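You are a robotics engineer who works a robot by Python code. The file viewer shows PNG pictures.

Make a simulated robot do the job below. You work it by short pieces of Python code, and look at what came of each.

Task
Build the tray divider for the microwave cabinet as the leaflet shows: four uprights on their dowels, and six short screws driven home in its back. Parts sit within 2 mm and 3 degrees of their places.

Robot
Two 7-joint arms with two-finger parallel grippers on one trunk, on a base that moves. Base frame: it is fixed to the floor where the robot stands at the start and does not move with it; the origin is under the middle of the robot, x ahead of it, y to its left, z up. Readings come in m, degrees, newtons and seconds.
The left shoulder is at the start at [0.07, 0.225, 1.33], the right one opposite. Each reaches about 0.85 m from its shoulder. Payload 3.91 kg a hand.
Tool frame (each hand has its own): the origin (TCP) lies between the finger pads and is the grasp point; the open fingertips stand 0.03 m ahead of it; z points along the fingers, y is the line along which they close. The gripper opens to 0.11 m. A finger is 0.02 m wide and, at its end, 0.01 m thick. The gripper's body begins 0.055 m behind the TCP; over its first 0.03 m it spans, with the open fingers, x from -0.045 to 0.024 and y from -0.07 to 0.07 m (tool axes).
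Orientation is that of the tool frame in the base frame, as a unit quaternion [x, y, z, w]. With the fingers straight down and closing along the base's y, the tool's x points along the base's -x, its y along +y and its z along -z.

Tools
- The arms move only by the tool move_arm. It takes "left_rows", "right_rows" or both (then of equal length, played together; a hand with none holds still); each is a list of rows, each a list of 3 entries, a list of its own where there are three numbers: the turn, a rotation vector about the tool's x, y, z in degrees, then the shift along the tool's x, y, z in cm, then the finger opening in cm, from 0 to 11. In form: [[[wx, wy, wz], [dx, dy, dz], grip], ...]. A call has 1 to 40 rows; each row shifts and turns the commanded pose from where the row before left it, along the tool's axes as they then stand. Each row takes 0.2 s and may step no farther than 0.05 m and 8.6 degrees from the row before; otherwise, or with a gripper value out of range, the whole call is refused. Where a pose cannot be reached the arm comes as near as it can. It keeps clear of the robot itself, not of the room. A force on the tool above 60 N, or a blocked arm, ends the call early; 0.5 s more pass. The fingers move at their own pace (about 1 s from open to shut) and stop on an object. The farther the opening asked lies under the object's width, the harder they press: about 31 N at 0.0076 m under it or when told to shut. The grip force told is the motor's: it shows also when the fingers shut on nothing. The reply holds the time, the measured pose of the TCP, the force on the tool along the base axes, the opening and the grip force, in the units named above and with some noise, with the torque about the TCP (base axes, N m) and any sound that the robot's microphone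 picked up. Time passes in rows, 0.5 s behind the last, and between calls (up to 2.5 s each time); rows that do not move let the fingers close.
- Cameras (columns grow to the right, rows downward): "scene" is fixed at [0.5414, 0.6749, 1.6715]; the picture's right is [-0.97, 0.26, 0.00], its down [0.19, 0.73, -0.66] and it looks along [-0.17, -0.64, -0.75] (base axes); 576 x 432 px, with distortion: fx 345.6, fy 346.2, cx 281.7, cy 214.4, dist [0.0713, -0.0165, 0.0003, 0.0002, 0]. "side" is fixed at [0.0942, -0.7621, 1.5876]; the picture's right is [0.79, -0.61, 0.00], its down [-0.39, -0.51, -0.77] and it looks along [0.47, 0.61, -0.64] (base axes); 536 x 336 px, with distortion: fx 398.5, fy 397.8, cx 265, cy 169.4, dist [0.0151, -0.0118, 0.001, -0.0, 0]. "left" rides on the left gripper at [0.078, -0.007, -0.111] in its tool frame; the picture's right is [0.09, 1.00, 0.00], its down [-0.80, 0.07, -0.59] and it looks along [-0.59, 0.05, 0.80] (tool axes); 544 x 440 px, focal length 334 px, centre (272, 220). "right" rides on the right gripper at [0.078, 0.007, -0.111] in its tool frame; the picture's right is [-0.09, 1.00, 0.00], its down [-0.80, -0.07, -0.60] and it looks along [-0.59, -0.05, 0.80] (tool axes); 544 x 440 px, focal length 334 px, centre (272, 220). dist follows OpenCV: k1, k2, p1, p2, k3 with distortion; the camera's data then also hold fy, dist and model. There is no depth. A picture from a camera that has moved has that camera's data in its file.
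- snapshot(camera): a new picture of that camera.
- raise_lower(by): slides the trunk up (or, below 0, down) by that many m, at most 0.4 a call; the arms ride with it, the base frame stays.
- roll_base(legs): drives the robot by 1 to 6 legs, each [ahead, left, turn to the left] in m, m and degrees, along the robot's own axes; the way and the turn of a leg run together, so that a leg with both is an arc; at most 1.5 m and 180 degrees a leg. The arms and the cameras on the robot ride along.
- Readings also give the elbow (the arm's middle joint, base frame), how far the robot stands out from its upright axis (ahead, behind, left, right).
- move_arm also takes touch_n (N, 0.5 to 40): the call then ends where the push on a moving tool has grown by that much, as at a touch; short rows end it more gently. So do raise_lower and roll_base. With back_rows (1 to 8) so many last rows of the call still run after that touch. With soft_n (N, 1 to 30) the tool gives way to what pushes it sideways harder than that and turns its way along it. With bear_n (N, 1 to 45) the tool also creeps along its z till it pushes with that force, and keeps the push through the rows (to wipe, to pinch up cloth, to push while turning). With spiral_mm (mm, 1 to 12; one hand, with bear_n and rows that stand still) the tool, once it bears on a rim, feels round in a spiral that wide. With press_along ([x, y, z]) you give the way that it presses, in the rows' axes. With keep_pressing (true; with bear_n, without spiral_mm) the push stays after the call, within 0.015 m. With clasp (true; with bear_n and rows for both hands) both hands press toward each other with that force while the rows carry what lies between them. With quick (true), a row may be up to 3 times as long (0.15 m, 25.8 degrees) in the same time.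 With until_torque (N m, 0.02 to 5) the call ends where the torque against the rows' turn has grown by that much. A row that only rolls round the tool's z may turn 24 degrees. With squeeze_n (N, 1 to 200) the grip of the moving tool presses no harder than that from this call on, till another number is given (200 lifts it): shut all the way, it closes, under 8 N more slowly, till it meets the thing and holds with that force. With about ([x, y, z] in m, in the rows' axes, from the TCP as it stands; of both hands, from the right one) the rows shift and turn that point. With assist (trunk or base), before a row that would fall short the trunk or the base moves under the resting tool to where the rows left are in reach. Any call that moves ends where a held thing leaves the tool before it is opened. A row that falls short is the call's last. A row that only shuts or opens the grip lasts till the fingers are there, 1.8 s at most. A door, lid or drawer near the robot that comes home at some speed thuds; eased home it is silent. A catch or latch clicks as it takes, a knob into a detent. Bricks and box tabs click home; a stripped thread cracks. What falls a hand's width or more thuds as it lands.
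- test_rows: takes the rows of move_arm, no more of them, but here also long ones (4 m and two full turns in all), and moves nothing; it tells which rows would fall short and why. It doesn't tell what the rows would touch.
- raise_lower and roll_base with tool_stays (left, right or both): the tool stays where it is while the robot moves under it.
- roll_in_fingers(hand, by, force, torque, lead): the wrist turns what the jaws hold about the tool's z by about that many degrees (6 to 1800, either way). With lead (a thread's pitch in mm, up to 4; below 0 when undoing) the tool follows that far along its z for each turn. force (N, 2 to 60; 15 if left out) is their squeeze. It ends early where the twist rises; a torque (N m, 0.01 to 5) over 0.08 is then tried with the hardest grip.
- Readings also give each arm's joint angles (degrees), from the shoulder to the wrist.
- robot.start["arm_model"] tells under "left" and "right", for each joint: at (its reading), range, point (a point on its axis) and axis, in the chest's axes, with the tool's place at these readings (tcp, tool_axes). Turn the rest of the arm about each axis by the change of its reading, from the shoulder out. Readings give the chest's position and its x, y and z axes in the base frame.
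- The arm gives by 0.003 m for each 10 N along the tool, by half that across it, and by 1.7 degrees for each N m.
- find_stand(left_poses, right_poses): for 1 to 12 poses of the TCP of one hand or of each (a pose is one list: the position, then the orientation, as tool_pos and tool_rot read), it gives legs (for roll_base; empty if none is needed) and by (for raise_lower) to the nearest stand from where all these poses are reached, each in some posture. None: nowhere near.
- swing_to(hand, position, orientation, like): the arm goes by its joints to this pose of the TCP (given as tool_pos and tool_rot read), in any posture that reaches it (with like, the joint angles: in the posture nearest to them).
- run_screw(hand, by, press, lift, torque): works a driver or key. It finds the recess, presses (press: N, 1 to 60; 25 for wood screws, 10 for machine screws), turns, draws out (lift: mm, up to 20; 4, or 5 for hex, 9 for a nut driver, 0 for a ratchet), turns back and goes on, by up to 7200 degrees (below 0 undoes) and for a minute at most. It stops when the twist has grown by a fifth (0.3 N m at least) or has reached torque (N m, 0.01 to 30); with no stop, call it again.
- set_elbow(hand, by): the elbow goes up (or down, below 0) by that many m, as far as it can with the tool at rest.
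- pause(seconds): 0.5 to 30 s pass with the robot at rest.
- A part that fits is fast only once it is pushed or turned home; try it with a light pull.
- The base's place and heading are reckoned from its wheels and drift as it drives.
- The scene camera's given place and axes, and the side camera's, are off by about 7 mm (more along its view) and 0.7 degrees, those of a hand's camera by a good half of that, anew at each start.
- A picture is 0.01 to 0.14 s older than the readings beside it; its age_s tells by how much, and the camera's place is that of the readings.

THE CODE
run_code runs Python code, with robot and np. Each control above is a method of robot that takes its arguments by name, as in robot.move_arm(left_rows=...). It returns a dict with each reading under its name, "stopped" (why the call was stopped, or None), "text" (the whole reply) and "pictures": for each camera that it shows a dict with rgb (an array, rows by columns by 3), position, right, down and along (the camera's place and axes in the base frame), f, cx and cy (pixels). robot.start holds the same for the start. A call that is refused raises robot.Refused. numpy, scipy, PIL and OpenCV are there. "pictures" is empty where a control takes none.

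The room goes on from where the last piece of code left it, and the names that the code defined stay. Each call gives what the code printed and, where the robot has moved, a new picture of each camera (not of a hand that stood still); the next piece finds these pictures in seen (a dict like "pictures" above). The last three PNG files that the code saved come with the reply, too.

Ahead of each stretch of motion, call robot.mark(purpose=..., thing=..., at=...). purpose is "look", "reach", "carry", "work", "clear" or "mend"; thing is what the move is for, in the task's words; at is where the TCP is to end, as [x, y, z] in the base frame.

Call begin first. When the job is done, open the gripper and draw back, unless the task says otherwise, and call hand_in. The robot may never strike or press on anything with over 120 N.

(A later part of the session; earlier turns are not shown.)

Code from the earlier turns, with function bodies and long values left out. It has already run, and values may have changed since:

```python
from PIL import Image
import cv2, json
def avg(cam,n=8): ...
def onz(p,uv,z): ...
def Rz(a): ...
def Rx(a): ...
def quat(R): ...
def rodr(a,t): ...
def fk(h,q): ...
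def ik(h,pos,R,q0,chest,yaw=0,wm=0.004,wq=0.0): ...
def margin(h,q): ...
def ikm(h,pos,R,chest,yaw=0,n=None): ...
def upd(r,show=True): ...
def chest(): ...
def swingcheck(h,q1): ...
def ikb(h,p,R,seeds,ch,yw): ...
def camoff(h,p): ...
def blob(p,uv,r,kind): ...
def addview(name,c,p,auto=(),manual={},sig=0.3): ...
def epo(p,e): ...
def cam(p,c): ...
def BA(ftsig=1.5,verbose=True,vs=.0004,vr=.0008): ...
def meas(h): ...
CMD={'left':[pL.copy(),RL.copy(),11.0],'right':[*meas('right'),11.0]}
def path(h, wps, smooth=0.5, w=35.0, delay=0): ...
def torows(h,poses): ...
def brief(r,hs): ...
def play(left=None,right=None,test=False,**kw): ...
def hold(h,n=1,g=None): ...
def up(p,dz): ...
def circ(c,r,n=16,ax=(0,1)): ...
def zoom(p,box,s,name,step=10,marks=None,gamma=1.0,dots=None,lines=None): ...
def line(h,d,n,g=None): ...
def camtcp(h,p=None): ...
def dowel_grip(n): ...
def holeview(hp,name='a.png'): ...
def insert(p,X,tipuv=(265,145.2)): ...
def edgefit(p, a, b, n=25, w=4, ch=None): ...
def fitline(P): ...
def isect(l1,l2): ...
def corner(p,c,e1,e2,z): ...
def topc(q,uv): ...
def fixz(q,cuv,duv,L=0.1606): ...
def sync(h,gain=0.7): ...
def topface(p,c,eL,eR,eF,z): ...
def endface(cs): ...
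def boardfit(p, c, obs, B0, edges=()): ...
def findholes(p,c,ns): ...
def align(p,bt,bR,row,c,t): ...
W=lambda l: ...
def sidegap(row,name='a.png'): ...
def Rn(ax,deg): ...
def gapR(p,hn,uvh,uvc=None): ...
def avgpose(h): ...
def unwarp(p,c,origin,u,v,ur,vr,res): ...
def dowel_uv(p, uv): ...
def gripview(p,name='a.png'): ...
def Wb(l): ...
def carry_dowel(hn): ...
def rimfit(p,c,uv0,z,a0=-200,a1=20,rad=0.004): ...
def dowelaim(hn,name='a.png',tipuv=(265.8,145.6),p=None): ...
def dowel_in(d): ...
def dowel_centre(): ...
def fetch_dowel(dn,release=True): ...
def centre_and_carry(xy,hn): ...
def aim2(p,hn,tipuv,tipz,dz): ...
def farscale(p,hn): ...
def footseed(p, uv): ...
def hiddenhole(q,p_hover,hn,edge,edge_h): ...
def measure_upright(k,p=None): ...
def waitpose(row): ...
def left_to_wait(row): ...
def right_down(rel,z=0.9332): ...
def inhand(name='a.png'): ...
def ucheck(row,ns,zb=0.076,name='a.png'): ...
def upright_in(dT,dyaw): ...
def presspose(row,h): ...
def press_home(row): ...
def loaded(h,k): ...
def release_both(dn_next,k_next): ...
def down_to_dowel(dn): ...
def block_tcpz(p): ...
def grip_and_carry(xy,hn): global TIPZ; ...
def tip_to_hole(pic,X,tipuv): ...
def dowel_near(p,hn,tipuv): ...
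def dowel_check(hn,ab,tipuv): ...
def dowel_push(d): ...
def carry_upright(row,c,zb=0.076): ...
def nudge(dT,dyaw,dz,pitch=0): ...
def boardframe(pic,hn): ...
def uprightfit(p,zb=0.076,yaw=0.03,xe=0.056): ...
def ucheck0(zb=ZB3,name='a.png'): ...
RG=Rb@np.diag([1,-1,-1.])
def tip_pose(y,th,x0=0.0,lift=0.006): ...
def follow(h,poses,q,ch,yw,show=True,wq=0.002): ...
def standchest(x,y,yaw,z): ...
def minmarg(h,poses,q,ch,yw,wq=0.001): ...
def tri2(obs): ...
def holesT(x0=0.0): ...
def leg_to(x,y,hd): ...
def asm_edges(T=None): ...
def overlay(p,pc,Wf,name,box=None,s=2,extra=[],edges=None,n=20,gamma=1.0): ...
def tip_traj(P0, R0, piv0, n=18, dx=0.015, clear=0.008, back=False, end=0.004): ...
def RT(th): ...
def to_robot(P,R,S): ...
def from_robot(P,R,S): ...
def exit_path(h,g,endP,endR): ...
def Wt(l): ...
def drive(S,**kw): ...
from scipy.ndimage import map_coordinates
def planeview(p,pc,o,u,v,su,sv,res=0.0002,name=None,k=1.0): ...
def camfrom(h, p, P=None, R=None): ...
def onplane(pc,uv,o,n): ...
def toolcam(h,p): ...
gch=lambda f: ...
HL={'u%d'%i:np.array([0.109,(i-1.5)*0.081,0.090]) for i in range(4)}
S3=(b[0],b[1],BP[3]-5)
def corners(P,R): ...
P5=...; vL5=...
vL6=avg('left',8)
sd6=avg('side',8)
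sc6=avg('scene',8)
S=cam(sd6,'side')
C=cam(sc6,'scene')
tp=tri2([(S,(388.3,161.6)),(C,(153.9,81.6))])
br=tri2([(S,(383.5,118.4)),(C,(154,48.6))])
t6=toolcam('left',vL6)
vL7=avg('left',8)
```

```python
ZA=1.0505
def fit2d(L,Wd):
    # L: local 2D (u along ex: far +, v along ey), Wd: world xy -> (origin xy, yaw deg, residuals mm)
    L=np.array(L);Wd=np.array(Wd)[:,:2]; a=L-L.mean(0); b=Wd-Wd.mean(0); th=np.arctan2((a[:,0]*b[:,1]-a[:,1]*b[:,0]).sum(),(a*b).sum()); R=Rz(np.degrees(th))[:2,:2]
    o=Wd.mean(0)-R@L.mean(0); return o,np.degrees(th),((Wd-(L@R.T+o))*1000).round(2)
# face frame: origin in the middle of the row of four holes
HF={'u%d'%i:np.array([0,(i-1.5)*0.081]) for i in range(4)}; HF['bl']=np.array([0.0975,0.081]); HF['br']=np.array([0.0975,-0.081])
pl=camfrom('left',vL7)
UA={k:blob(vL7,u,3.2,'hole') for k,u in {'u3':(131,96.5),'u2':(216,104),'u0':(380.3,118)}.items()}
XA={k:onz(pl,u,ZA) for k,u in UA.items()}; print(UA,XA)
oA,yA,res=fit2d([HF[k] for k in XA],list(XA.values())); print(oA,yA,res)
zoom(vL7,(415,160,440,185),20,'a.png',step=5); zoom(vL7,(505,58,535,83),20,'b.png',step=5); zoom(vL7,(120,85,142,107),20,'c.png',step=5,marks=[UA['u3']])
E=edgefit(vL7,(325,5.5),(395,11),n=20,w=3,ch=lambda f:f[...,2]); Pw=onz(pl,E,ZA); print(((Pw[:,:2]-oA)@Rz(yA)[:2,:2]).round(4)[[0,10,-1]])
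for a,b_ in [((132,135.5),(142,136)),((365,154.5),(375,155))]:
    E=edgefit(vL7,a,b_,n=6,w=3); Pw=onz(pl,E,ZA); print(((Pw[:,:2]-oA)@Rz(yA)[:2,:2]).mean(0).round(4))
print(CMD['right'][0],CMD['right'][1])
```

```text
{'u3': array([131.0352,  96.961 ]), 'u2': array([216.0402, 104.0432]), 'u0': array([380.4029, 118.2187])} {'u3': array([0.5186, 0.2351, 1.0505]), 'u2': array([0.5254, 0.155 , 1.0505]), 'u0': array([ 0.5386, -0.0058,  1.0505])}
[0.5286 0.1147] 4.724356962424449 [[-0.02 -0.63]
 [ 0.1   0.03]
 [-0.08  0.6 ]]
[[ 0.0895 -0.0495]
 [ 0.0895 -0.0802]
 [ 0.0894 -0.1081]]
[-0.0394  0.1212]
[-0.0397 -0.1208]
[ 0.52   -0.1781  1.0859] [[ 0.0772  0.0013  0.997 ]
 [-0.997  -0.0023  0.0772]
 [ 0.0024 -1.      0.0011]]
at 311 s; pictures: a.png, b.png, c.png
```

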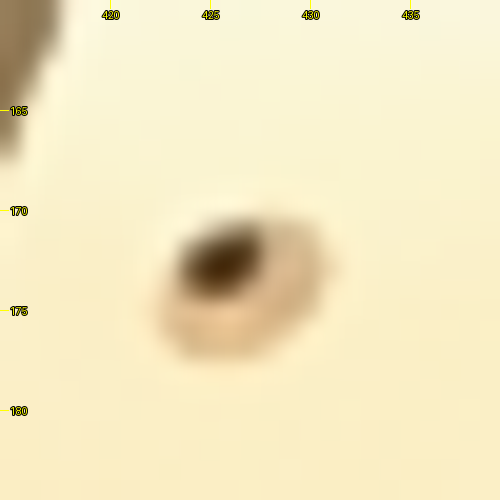

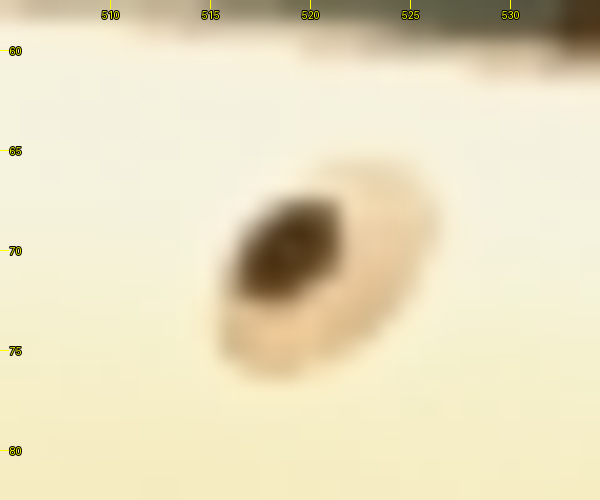

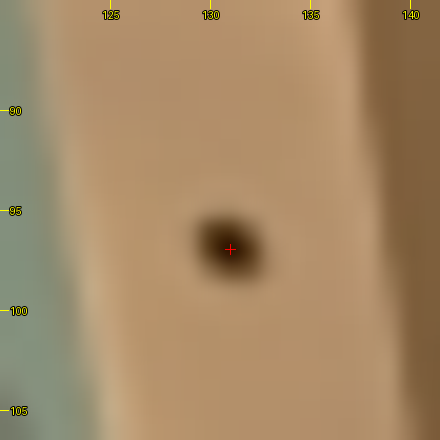

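```python
def csk(p,uv,r,thr=14):
    f=p['f32']; x,y=uv
    for it in range(3):
        s=np.arange(-r-2.5,r+2.51,0.25); xx,yy=np.meshgrid(x+s,y+s); rr=np.hypot(xx-x,yy-y)
        g=map_coordinates(f[...,2]*0.6+f[...,1]*0.4,[yy,xx],order=1); ring=(rr>r)&(rr<=r+2.5)
        A=np.stack([np.ones_like(xx),xx-x,yy-y],-1); co=np.linalg.lstsq(A[ring],g[ring],rcond=None)[0]; d=A@co-g
        m=np.clip((d-thr*0.6)/(thr*0.8),0,1)*(rr<=r)
        x,y=(m*xx).sum()/m.sum(),(m*yy).sum()/m.sum()
    return np.array([x,y])
def fitface(pc,U,z0,free=True):
    ks=list(U); L=np.array([HF[k] for k in ks]); uv=np.array([U[k] for k in ks]); z=z0
    for it in range(4 if free else 0):
        X=onz(pc,uv,z)[:,:2]; s=np.sqrt(((L-L.mean(0))**2).sum()/((X-X.mean(0))**2).sum()); z=pc['position'][2]-(pc['position'][2]-z)*s
    o,y,res=fit2d(L,onz(pc,uv,z)); return np.r_[o,z],y,res
oA,yA,res=fitface(pl,UA,ZA); print('work',oA,yA,res)
UB={'u3':csk(vL7,(426.5,174),6),'u2':csk(vL7,(506,181),6.5),'bl':csk(vL7,(521,71),7.5)}
oB,yB,res=fitface(pl,UB,1.09); print('back',UB,oB,yB,res)
pR,RR_,_=CMD['right']; print('row middle in right tool',RR_.T@(oB-pR))
def back_move(oA,yA,oB,yB,dz):
    pR,RR_,_=CMD['right']; Q=Rz(yA-yB); P=oA+Q@(pR-oB); P[2]=pR[2]+dz; return P,Q@RR_
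P1,R1=back_move(oA,yA,oB,yB,1.0505+0.0045+0.008-pR[2]); print(P1,yA-yB)
pr_=path('right',[(np.r_[pR[:2]+(P1-pR)[:2]*0.3,P1[2]+0.006],R1,0.0,0.14),(P1,R1,0.0,0.14)],smooth=0.6)
t=play(right=pr_,test=True)
if 'every row' in t['text']:
    robot.mark(purpose='carry',thing='back panel',at=up(P1,-0.008).tolist())
    r=play(right=pr_)
vL8=avg('left',8); vR8=avg('right',4)
```

```text
work [0.5281 0.1147 1.0489] 4.724356962424448 [[-0.06 -0.11]
 [ 0.09  0.16]
 [-0.03 -0.05]]
back {'u3': array([426.6403, 173.9086]), 'u2': array([506.5201, 181.2487]), 'bl': array([520.6555,  71.0174])} [ 0.5133 -0.1758  1.089 ] 3.8493950494160583 [[ 0.02  0.02]
 [ 0.   -0.03]
 [-0.02  0.01]]
row middle in right tool [-0.0028 -0.0032 -0.0065]
[0.5349 0.1125 1.063 ] 0.8749619130083897
14 rows; every row is in reach
t=314.2 stopped=None
 right pos [0.5347 0.1112 1.0653] err(mm) [-0.2 -1.3  2.3] rot err [-0.26 -0.23 -0.32] F [-2.7, -6.3, 0.5] M [-0.08, 0.05, 0.0] w 0.0090 gf 31.0 q [  4.  11. -77.  94.  72.  -4. -84.]
  > right joints allow a turn about the tool's z of: [230.0, -90.0]
at 314 s; pictures: scene, right, side
```

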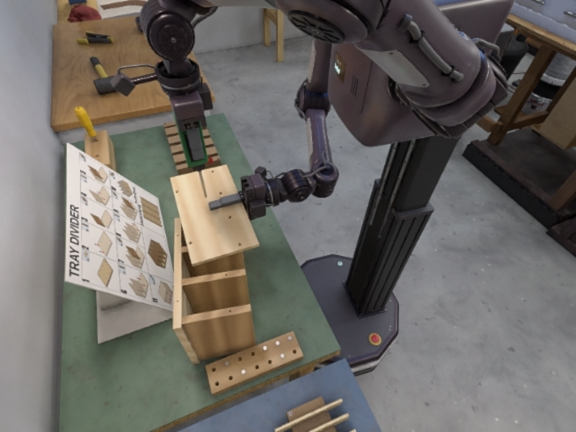

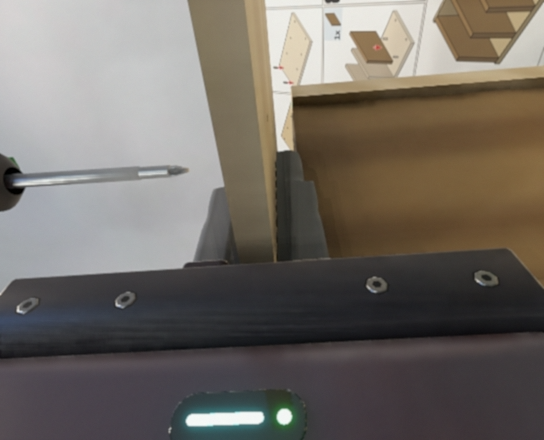

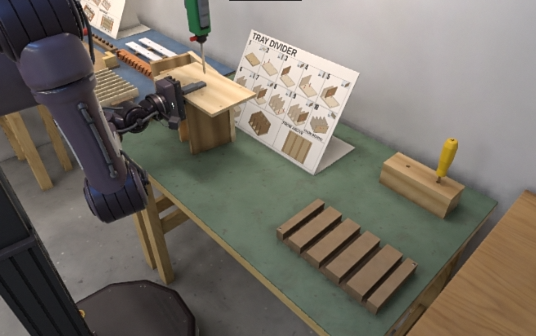

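```python
sc8=avg('scene',8); sd8=avg('side',8)
zoom(vL8,(0,0,544,260),2.5,'a.png',step=20)
a=np.array(zoom(sc8,(160,210,320,400),5,None)); b=np.array(zoom(sc6,(160,210,320,400),5,None)); Image.fromarray(np.hstack([a,b])).save('b.png')
zoom(sd8,(130,30,270,170),7,'c.png')
```

```text
at 314 s; pictures: a.png, b.png, c.png
```

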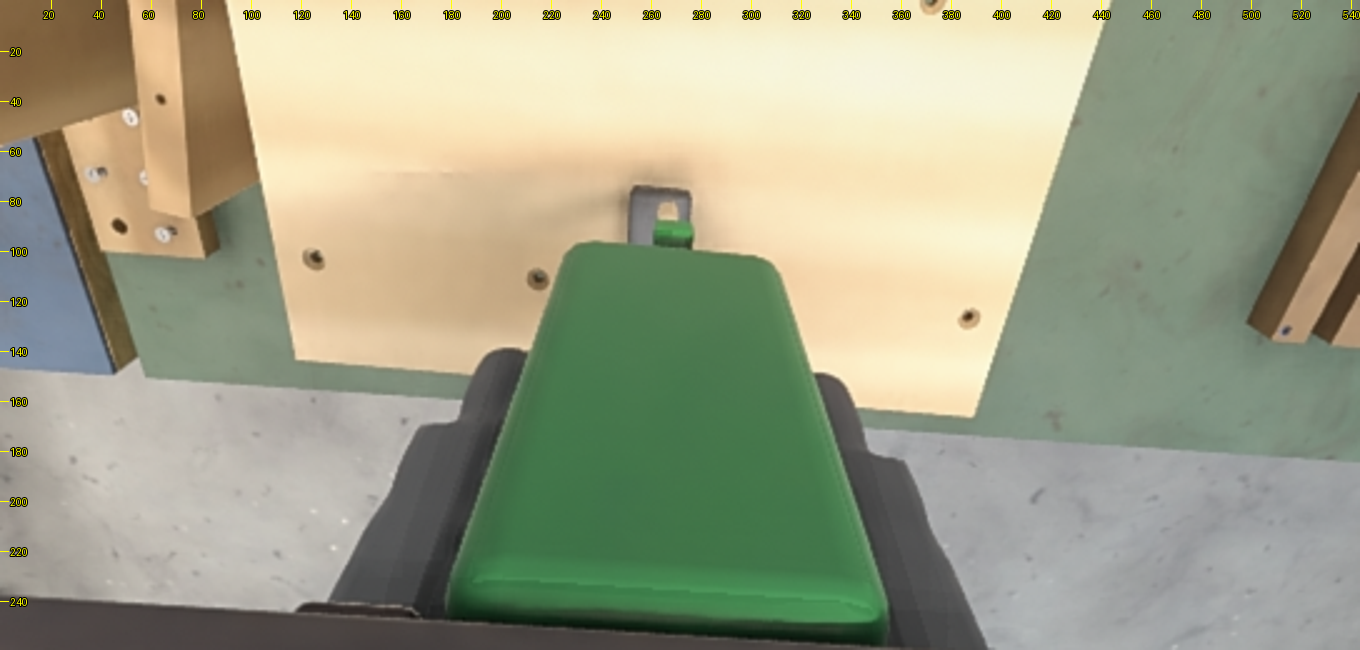

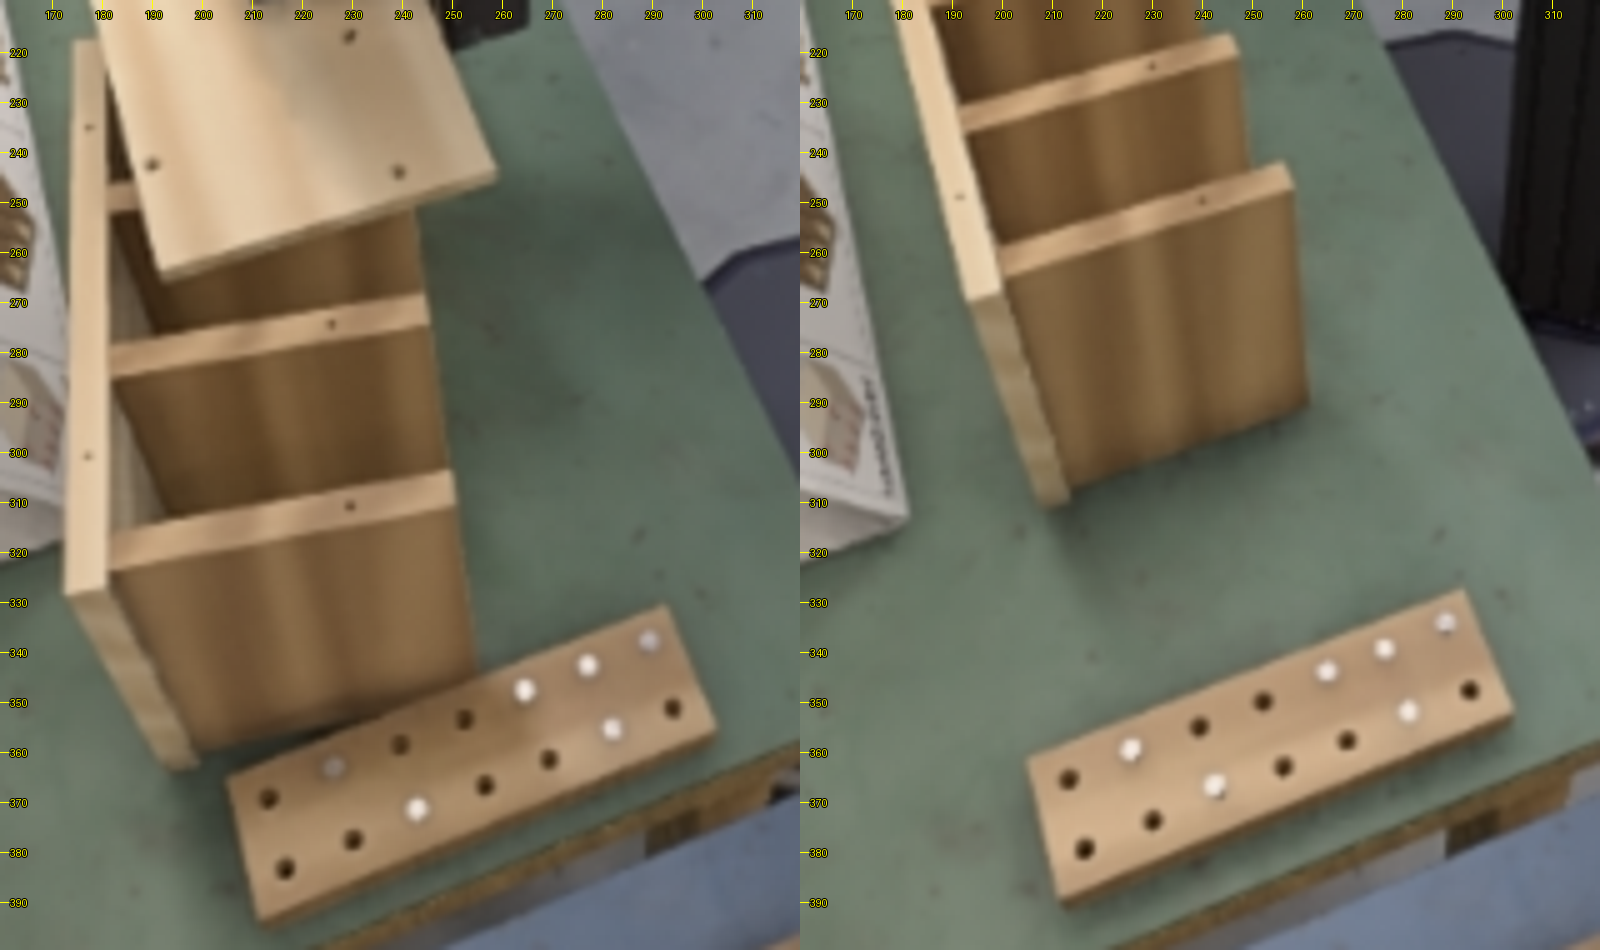

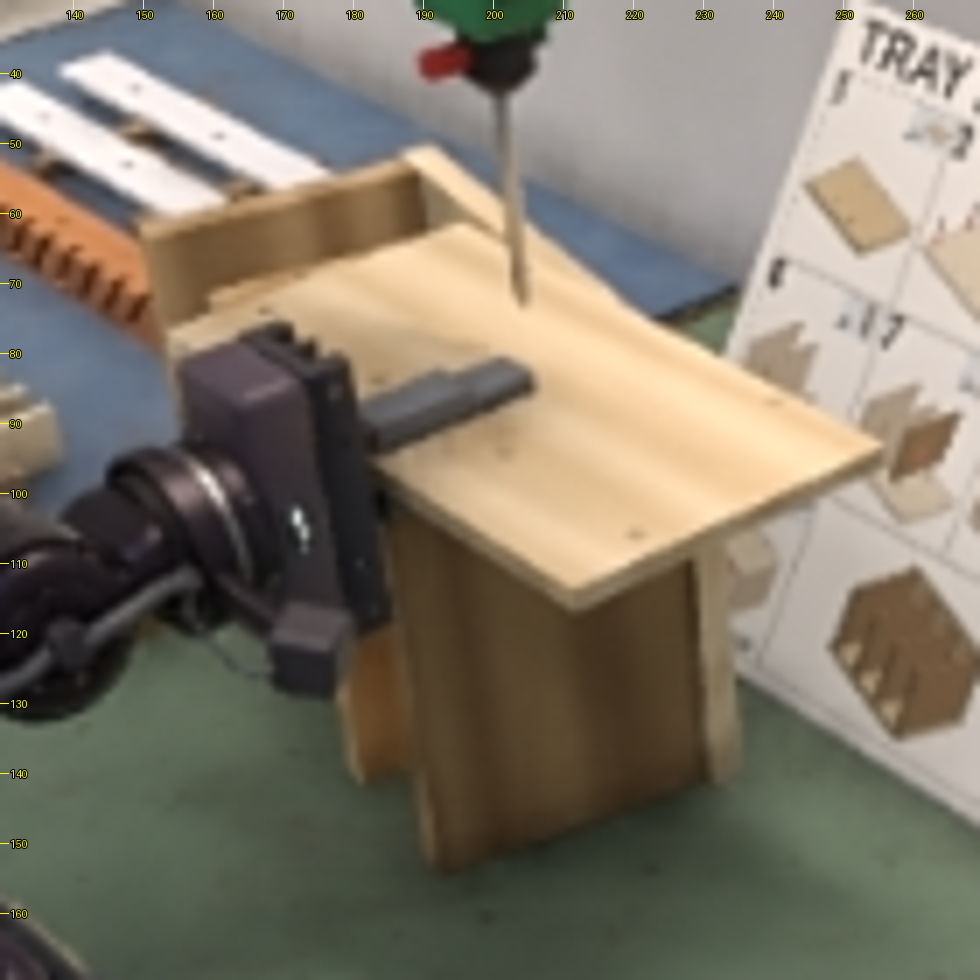

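```python
C8=cam(sc8,'scene'); C6=cam(sc6,'scene')
def scblob(p,uv): return blob(p,uv,2.2,'hole')
U8={k:scblob(sc8,u) for k,u in {'u3':(229.5,310.5),'u2':(225.7,274.3),'bl':(177,300.7),'br':(177.2,235)}.items()}
U6={k:scblob(sc6,u) for k,u in {'u3':(240,249.5),'u2':(230,222.8),'bl':(191.3,249)}.items()}
o8,y8,r8=fitface(C8,U8,ZA,False); o6,y6,r6=fitface(C6,U6,ZA,False); print('now',o8,y8,r8,'\nbefore',o6,y6,r6,'\nbefore (odometry)',oA,yA)
pl=camfrom('left',vL8); u=blob(vL8,(63.7,39),3.5,'hole'); print('u2 by hand camera',onz(pl,u,oA[2]))
Ea=edgefit(vL8,(52,5),(58,75),n=20,w=3,ch=lambda f:f[...,0]); Eb=edgefit(vL8,(70,5),(75,75),n=20,w=3,ch=lambda f:f[...,2])
for E in(Eb,):
    l=fitline(onz(pl,E,oA[2])[:,:2]); print(l,np.degrees(np.arctan(l[1][1]/l[1][0])))
for u8,u6 in [((289.3,337.5),(288.8,334)),((226.2,363),(225.6,359.3))]: print('screw shift',onz(C8,u8,0.88)-onz(C6,u6,0.88))
d=np.abs(sc8['f32']-sc6['f32']*sc8['f32'][150:330,66:150].mean()/sc6['f32'][150:330,66:150].mean()).mean(2)
print('leaflet diff',d[150:300,66:150].mean(),d[150:300,66:150].max())
print(cv2.phaseCorrelate(sc6['f32'][150:300,66:160,1].astype(np.float64),sc8['f32'][150:300,66:160,1].astype(np.float64)))
t8=toolcam('right',vR8); print('finger outer',[onplane(t8,u,np.array([0.01,0,0]),np.array([1.,0,0])) for u in [(300,160),(314,185),(328,256)]])
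UB={'u3':csk(vL8,(125,103),6.5),'u2':csk(vL8,(214.5,111),6.5),'u0':csk(vL8,(387,126.5),6.5)}
oB,yB,res=fitface(pl,UB,1.068); print('back',oB,yB,res); pm,Rm=avgpose('right'); print(Rm.T@(oB-pm))
```

```text
now [0.5481 0.2521 1.0505] -4.5910865469568725 [[-0.28 -0.21]
 [ 0.05  0.64]
 [ 0.08 -0.08]
 [ 0.15 -0.35]] 
before [0.522  0.121  1.0505] 4.818401354759055 [[-0.19 -1.86]
 [-0.2   1.96]
 [ 0.39 -0.1 ]] 
before (odometry) [0.5281 0.1147 1.0489] 4.724356962424448
u2 by hand camera [0.5585 0.2893 1.0489]
(array([0.5587, 0.2819]), array([-0.9954,  0.0957])) -5.493137160322036
screw shift [0.0012 0.0081 0.    ]
screw shift [-0.     0.008  0.   ]
leaflet diff 5.9414077 20.22486
((0.007415350641196028, -0.017300469501549287), 0.9778601907944791)
finger outer [array([0.01  , 0.0154, 0.0186]), array([ 0.01  ,  0.0192, -0.0027]), array([ 0.01  ,  0.0192, -0.0413])]
back [0.5278 0.1132 1.0695] 4.370798041566766 [[-0.04 -0.18]
 [ 0.06  0.28]
 [-0.02 -0.09]]
[-0.0031 -0.0043 -0.0063]
at 314 s; pictures: none, as the robot has not moved
```

```python
oN=np.array([0.555,0.249,1.0505]); yN=-5.0
def Fp(o,y,u,v,z): p=o+Rz(y)@[u,v,0]; p[2]=z; return p
def RBy(y): Q=Rz(y); return np.c_[-Q[:,1],[0,0,-1],Q[:,0]]
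pR,RR_,_=CMD['right']; pL,RL_,_=CMD['left']
pr_=path('right',[(pR+[0,-0.006,0.003],None,0.0,0.04),(np.r_[pR[:2]+[0,-0.006],1.083],None,0.0,0.05),(None,None,0.0,0.1,0.2),(Fp(oN,yN,0.009,-0.012,1.083),RBy(yN),0.0,0.09),(None,None,0.0,0.1,0.2),(Fp(oN,yN,0.009,-0.014,1.059),RBy(yN),0.0,0.04)],smooth=0.35)
pl_=path('left',[(pL+[0.012,0,0.02],None,0.0,0.06),(np.array([0.597,0.118,1.288]),RG,0.0,0.06)],smooth=0.4)
t=play(left=pl_,right=pr_,test=True)
if 'every row' in t['text']:
    robot.mark(purpose='mend',thing='tray divider',at=pr_[-1][0].tolist())
    r=play(left=pl_[:4],right=pr_[:4])
    r=play(left=pl_[4:] or None,right=pr_[4:],touch_n=4) if False else play(left=pl_[4:] or None,right=pr_[4:-4])
    if not r['stopped']: r=play(right=pr_[-4:],touch_n=3)
vL9=avg('left',6)
```

```text
17 rows; right hand would fall short: row 9, 10, 11, 12 (row 9: the arm would meet the robot's body; short by 0.009 m and 1.0 degrees; the last pose is in reach with the trunk moved by -0.65 m; with assist the robot looks for a place from which the rows are in reach)
at 314 s; pictures: scene, side
```

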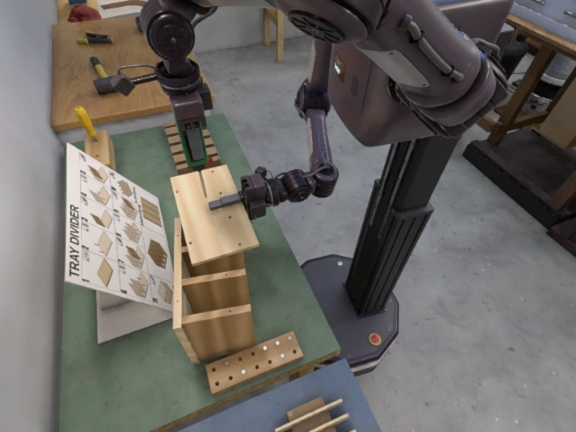

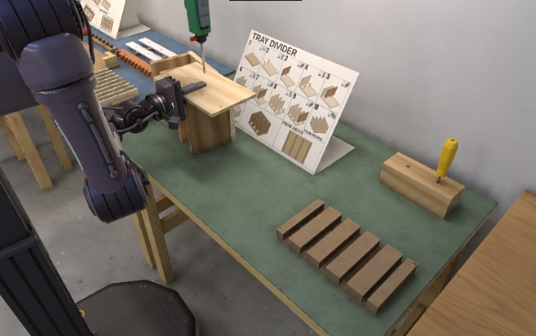

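```python
pr_=path('right',[(pR+[0,-0.006,0.003],None,0.0,0.04),(np.r_[pR[:2]+[0,-0.006],1.083],None,0.0,0.05),(None,None,0.0,0.1,0.2),(Fp(oN,yN,0.009,-0.094,1.083),RBy(yN+2),0.0,0.07)],smooth=0.35)
dn_=[(Fp(oN,yN,0.009,-0.094,z),RBy(yN+2),0.0) for z in (1.078,1.073,1.068,1.063,1.059)]
t=play(left=pl_,right=pr_+dn_,test=True)
if 'every row' in t['text']:
    robot.mark(purpose='mend',thing='tray divider',at=dn_[-1][0].tolist())
    r=play(left=pl_,right=pr_)
    if not r['stopped'] and np.linalg.norm(np.array(r['right_wrist_force'])-[0,0,-2])<2: r=play(right=dn_,touch_n=3)
vL9=avg('left',6)
```

```text
15 rows; every row is in reach
t=317.6 stopped=None
 left pos [0.5969 0.1164 1.2886] err(mm) [-0.1 -1.6  0.6] rot err [ 0.34  0.02 -0.18] F [-0.6, -0.4, -4.1] M [0.03, 0.0, 0.0] w 0.0420 gf 30.6 q [ 132.   12. -118.   91.  -72.   40.  -10.]
 right pos [0.5573 0.1552 1.0814] err(mm) [ 1.5  0.6 -1.6] rot err [0.   0.11 0.14] F [0.1, 0.7, -1.9] M [-0.03, 0.04, -0.02] w 0.0090 gf 30.9 q [  0.  -6. -68.  84.  71.   2. -91.]
  > left joints allow a turn about the tool's z of: [180.0, -180.0]
  > right joints allow a turn about the tool's z of: [10.0, -80.0]
t=319.0 stopped=None
 right pos [0.5564 0.1548 1.0587] err(mm) [ 0.6  0.2 -0.3] rot err [0.   0.11 0.14] F [0.2, -0.6, -2.0] M [-0.01, 0.06, -0.02] w 0.0090 gf 30.9 q [  0.  -7. -68.  79.  71.   4. -86.]
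  > right joints allow a turn about the tool's z of: [0.0, -90.0]
at 319 s; pictures: scene, right, left, side
```

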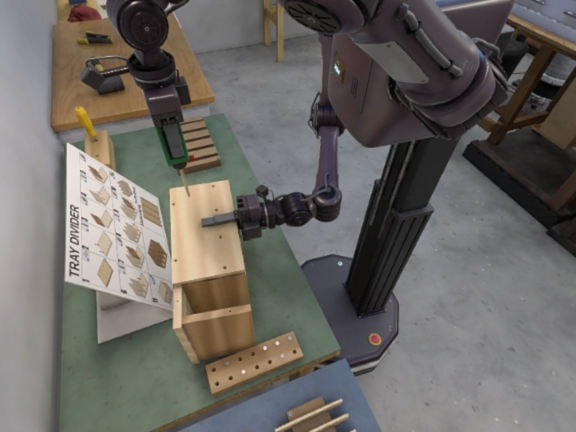

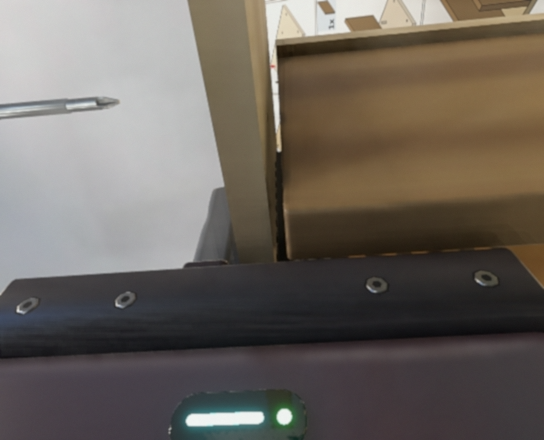

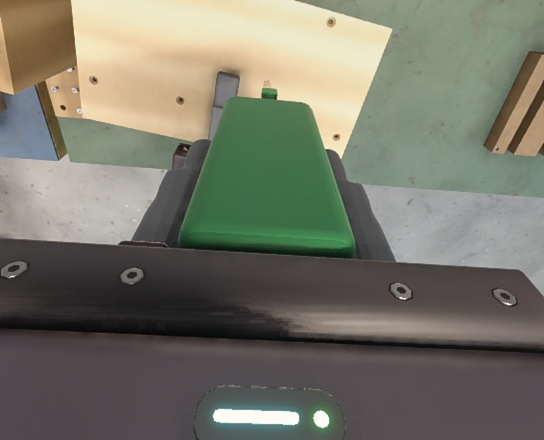

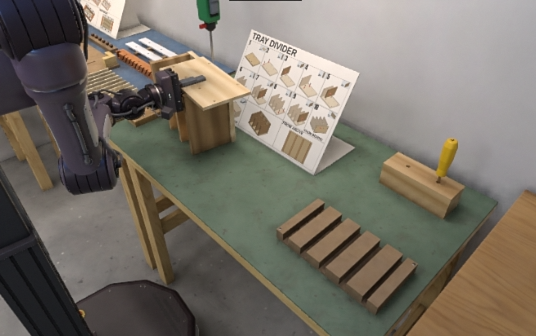

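```python
pR,RR_,_=CMD['right']
pr_=path('right',[(pR+[-0.001,-0.014,0.0005],RBy(-3),0.0,0.025),(np.array([0.551,0.004,1.0595]),RBy(3.0),0.0,0.055)],smooth=0.5)
t=play(right=pr_,test=True)
if 'every row' in t['text']:
    robot.mark(purpose='mend',thing='tray divider',at=pr_[-1][0].tolist())
    r=play(right=pr_)
vL9=avg('left',8); sc9=avg('scene',6)
zoom(vL9,(0,0,544,260),2.5,'a.png',step=20)
```

```text
18 rows; every row is in reach
t=323.0 stopped=None
 right pos [0.5523 0.0077 1.0597] err(mm) [1.3 3.7 0.2] rot err [ 0.29 -0.05  0.38] F [-0.1, 6.2, 0.4] M [0.07, 0.01, 0.06] w 0.0090 gf 31.2 q [ -6.  24. -62. 106.  60.  -1. -79.]
  > right joints allow a turn about the tool's z of: [270.0, -100.0]
at 323 s; pictures: scene, right, side, a.png
```

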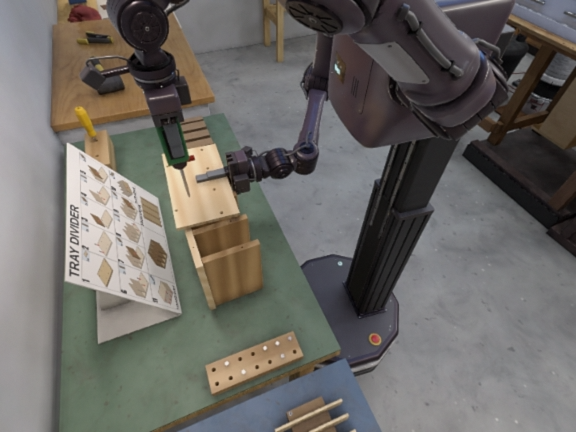

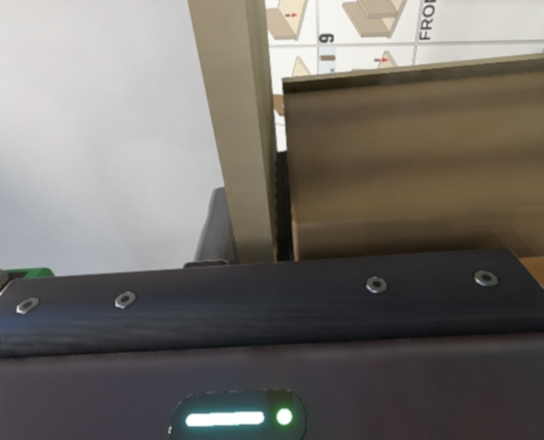

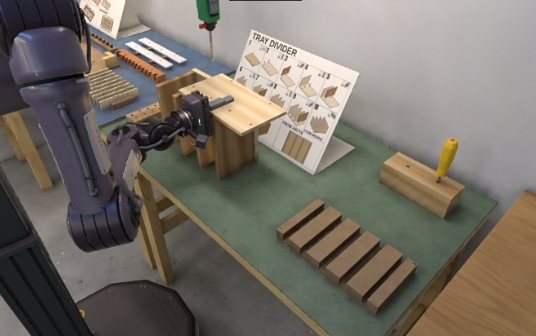

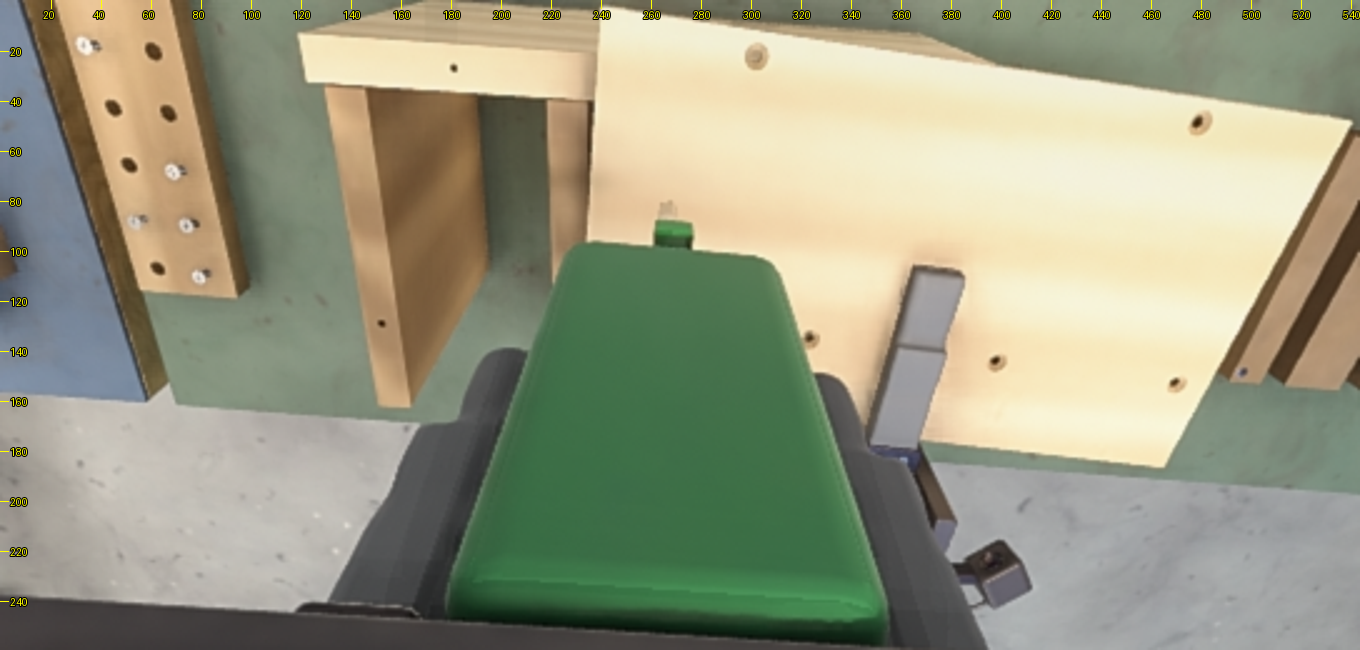

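```python
pl=camfrom('left',vL9); PL9=pl
UA={k:blob(vL9,u,3.2,'hole') for k,u in {'u3':(152,128.7),'bl':(181,26.5)}.items()}
oA,yA,res=fitface(pl,UA,ZA); print('work',oA,yA,res)
def loc(P,o,y): return (np.array(P)[...,:2]-o[:2])@Rz(y)[:2,:2]
for nm,a,b_,chn in [('base outer',(124,13),(232,20.5),2),('base inner',(150,34.5),(215,38.5),2),('u3 left',(131,42),(148,155),0),('u3 right',(147,42),(163,155),2),('u2 left',(218.3,45),(220,105),0),('u3 end',(151,162),(161,162.5),0),('base end',(119.3,16),(121.3,29),0)]:
    E=edgefit(vL9,a,b_,n=16,w=2.5,ch=lambda f:f[...,chn]); Q=loc(onz(pl,E,oA[2]),oA,yA); l=fitline(Q); ang=(np.degrees(np.arctan2(l[1][1],l[1][0]))+45)%90-45; print(nm,l[0].round(4),round(ang,2))
UB={'u1':csk(vL9,(398,144),6),'u0':csk(vL9,(470,153),6),'br':csk(vL9,(479.5,48),7.5),'bl':csk(vL9,(302,22),7.5)}
oB,yB,res=fitface(pl,UB,1.064); print('back',oB,yB,res); pm,Rm=avgpose('right'); print(Rm.T@(oB-pm),np.degrees(np.arctan2(Rm[1,2],Rm[0,2])))
```

```text
work [0.5266 0.1073 1.0501] 6.853568586560081 [[0. 0.]
 [0. 0.]]
base outer [0.105  0.0829] -0.1
base inner [0.0899 0.0814] -0.0
u3 left [0.0295 0.1288] -0.17
u3 right [0.0302 0.114 ] -0.12
u2 left [0.058  0.0482] 0.01
u3 end [-0.0396  0.1228] -0.64
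base end [0.0977 0.1348] -0.2
back [0.5444 0.0085 1.0638] 2.8700998383937426 [[-0.11 -0.16]
 [ 0.04  0.14]
 [ 0.02 -0.02]
 [ 0.05  0.03]]
[-0.0018 -0.0045 -0.0073] 3.325244463025803
at 323 s; pictures: none, as the robot has not moved
```

```python
yA=6.79
pR,RR_,_=CMD['right']
R1=RBy(yA+0.4); P1=oA-R1@np.array([-0.0022,0,-0.0070]); P1[2]=1.058
pr_=path('right',[(pR+[0,0.010,0.002],None,0.0,0.035),(np.r_[pR[:2]+[-0.002,0.016],1.083],None,0.0,0.05),(None,None,0.0,0.1,0.2),(np.r_[P1[:2],1.083],R1,0.0,0.09)],smooth=0.35)
dn_=[(np.r_[P1[:2],z],R1,0.0) for z in (1.078,1.073,1.068,1.063,1.058)]
t=play(right=pr_+dn_,test=True)
if 'every row' in t['text']:
    robot.mark(purpose='carry',thing='back panel',at=up(P1,-0.003).tolist())
    r=play(right=pr_)
    if not r['stopped'] and np.linalg.norm(np.array(r['right_wrist_force'])-[0,0,-2])<2: r=play(right=dn_,touch_n=3)
vL10=avg('left',8)
zoom(vL10,(0,0,544,260),2.5,'a.png',step=20)
```

```text
17 rows; every row is in reach
t=325.8 stopped=None
 right pos [0.5348 0.1057 1.0811] err(mm) [ 1.  -0.3 -1.9] rot err [ 0.06 -0.05  0.09] F [-0.7, -0.5, -1.9] M [0.0, 0.05, 0.01] w 0.0090 gf 30.9 q [ -4.  12. -68. 102.  60.   0. -89.]
  > right joints allow a turn about the tool's z of: [190.0, -90.0]
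t=327.2 stopped=None
 right pos [0.5361 0.1039 1.0571] err(mm) [ 2.3 -2.1 -0.9] rot err [ 0.01 -0.11  0.03] F [-0.4, -0.3, -2.5] M [0.0, 0.05, 0.0] w 0.0090 gf 31.6 q [ -4.  11. -67.  97.  60.   3. -86.]
  > right joints allow a turn about the tool's z of: [180.0, -90.0]
at 327 s; pictures: scene, right, side, a.png
```

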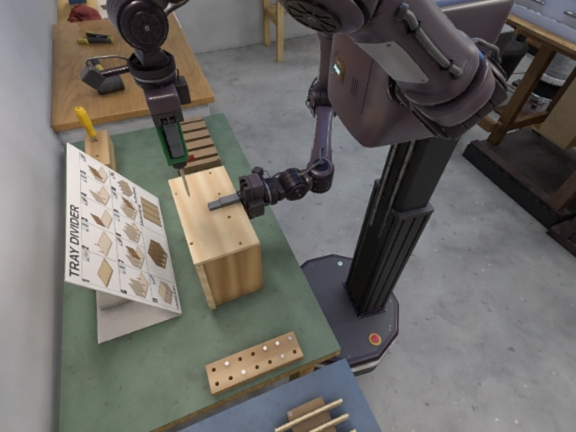

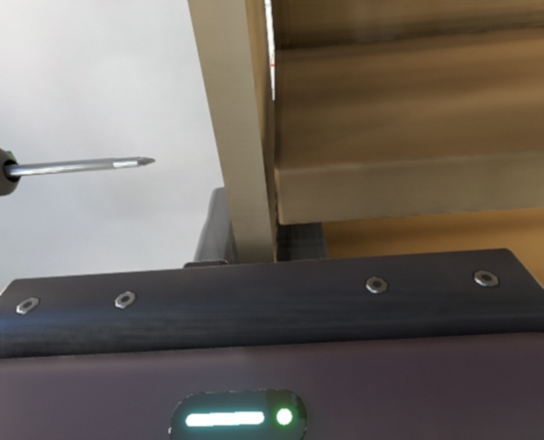

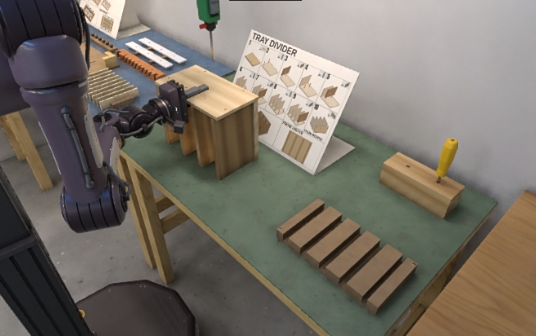

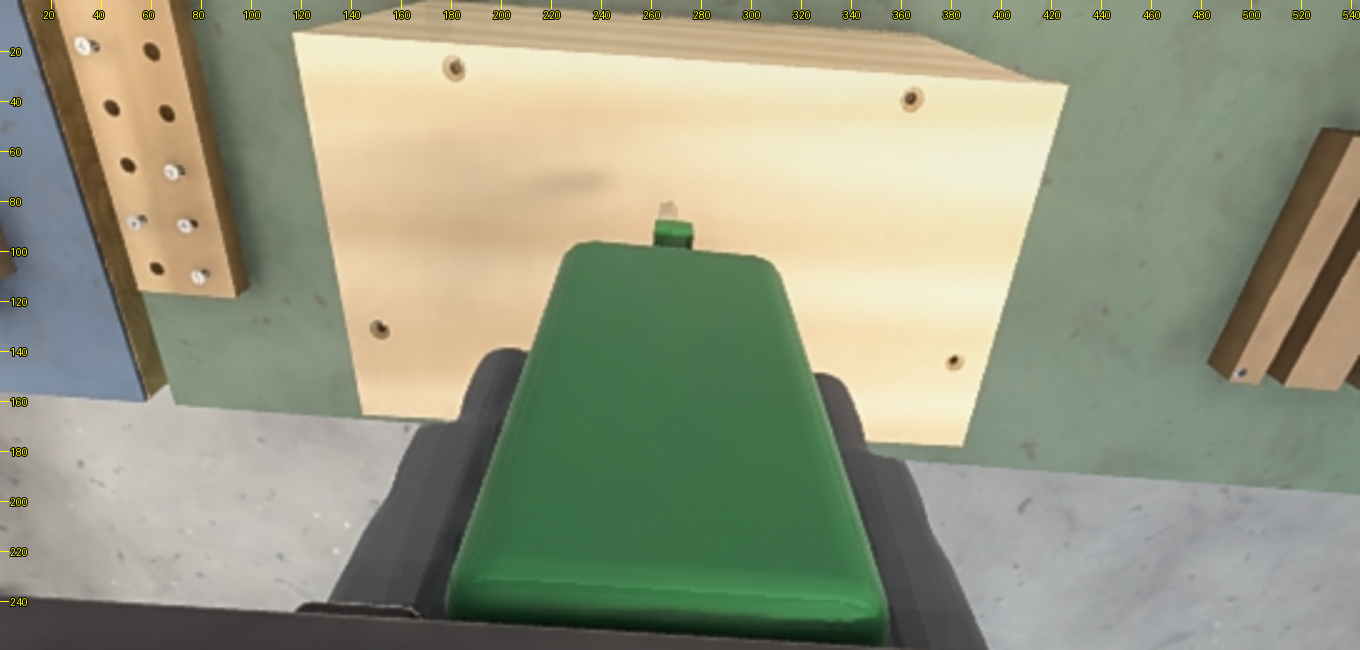

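```python
def shift(pa,pb,box):
    a=pa['f32'][box[1]:box[3],box[0]:box[2]].mean(2); b=pb['f32'][box[1]:box[3],box[0]:box[2]].mean(2); M=np.eye(2,3,dtype=np.float32)
    cc,M=cv2.findTransformECC(a,b,M,cv2.MOTION_TRANSLATION,(3,100,1e-6),None,3); return M[:,2].round(2)
print('picture shift',shift(vL9,vL10,(10,5,100,130)),'work foot',shift(vL9,vL10,(140,0,232,9)))
def backfit(p,U0):
    U={k:csk(p,u,7.5 if k[0]=='b' else 6.3) for k,u in U0.items()}; return U
UB=backfit(vL10,{'u3':(151,131),'u0':(381,144),'bl':(181,26.5),'br':(364,39)})
s_=shift(vL9,vL10,(10,5,100,130))
oB,yB,res=fitface(PL9,{k:u-s_ for k,u in UB.items()},1.062); print('back',oB,yB,res)
print('back - work (mm, work axes)',loc(oB,oA,yA)*1000,'height',(oB[2]-oA[2])*1000,'yaw',yB-yA)
zoom(vL10,(110,0,240,45),10,'a.png',marks=[UB['bl']]); zoom(vL10,(330,5,440,55),12,'b.png',marks=[UB['br']]); vR10=avg('right',6); zoom(vR10,(230,0,340,265),4,'c.png')
```

```text
picture shift [-0.47  0.07] work foot [-0.74 -0.04]
back [0.5281 0.1046 1.0608] 6.772874656162748 [[ 0.14 -0.1 ]
 [-0.12 -0.13]
 [-0.07  0.11]
 [ 0.05  0.12]]
back - work (mm, work axes) [ 1.19   -2.7956] height 10.720365956680133 yaw -0.01712534383725206
at 327 s; pictures: a.png, b.png, c.png
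```

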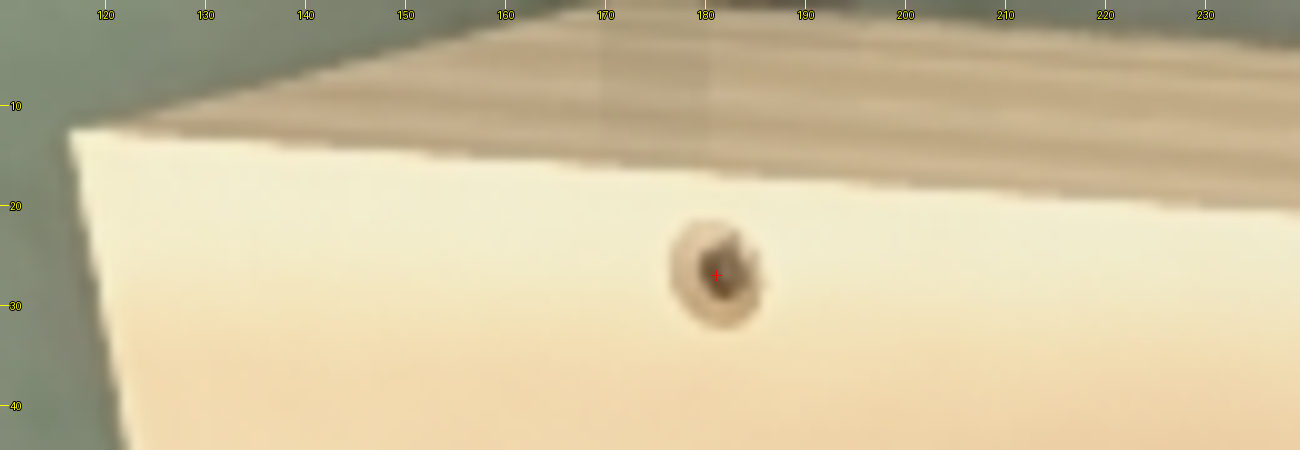

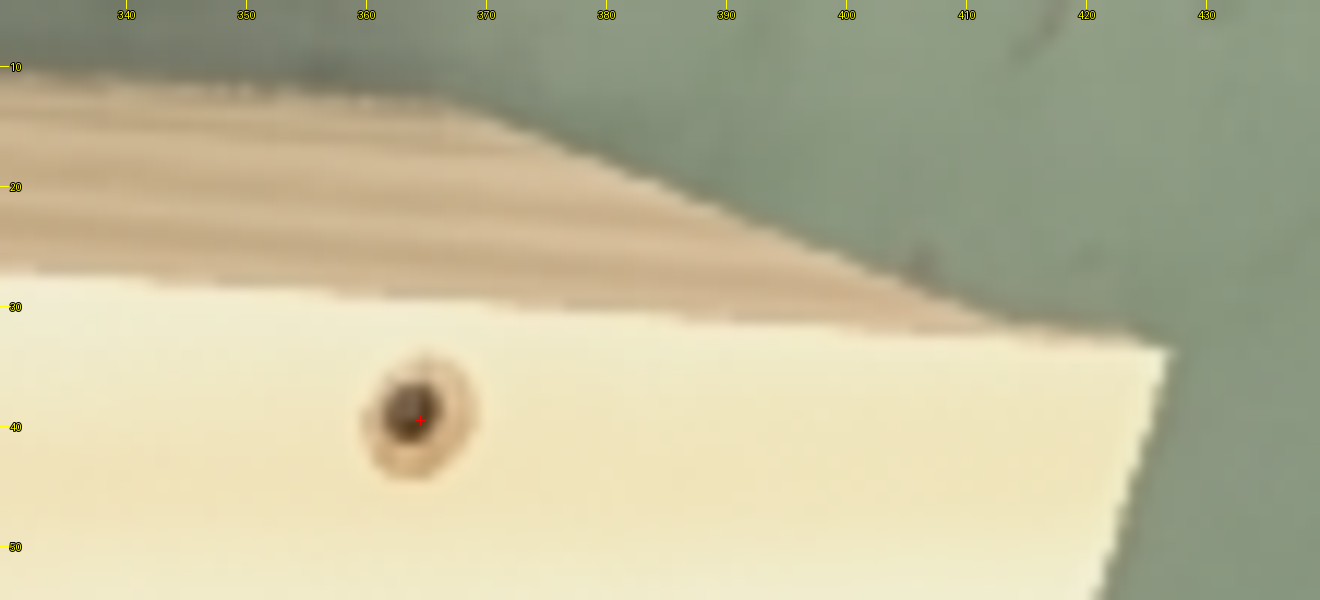

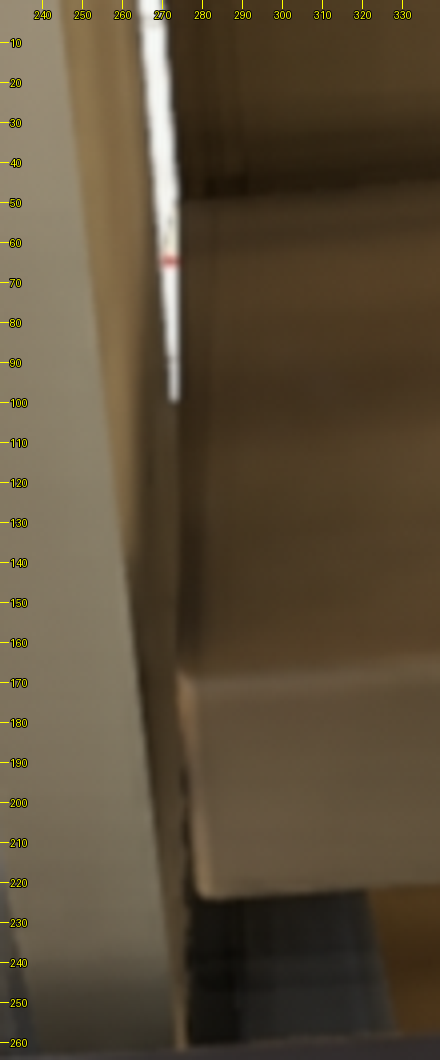

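```python
def backcheck():
    global UB,vLb
    vLb=avg('left',8); s_=shift(vL9,vLb,(10,5,100,130)); UB=backfit(vLb,UB)
    oB,yB,res=fitface(PL9,{k:u-s_ for k,u in UB.items()},1.062); d=loc(oB,oA,yA)
    print('pic shift',s_,'work foot',shift(vL9,vLb,(140,0,232,9)),'\nback - work mm',(d*1000).round(2),'height %.1f'%((oB[2]-oA[2])*1000),'yaw %.2f'%(yB-yA),'res',np.abs(res).max())
    return oB,yB,d
pR,RR_,_=CMD['right']; d=loc(oB,oA,yA)
P1=pR-Rz(yA)@np.r_[d,0]
robot.mark(purpose='carry',thing='back panel',at=up(P1,-0.002).tolist())
r=play(right=line('right',P1-pR,2))
UB={k:u+[-3,1] for k,u in UB.items()}
oB,yB,d=backcheck()
```

```text
t=327.9 stopped=None
 right pos [0.533  0.1078 1.0578] err(mm) [ 0.7 -0.8 -0.2] rot err [ 0.01 -0.11  0.03] F [0.1, 0.0, -2.1] M [0.01, 0.07, 0.02] w 0.0090 gf 31.2 q [ -5.  11. -67.  97.  60.   3. -86.]
  > right joints allow a turn about the tool's z of: [180.0, -90.0]
pic shift [-0.42  0.06] work foot [-0.45 -0.66] 
back - work mm [-0.74  0.91] height 11.1 yaw -0.00 res 0.13
at 328 s; pictures: scene, right, side
```

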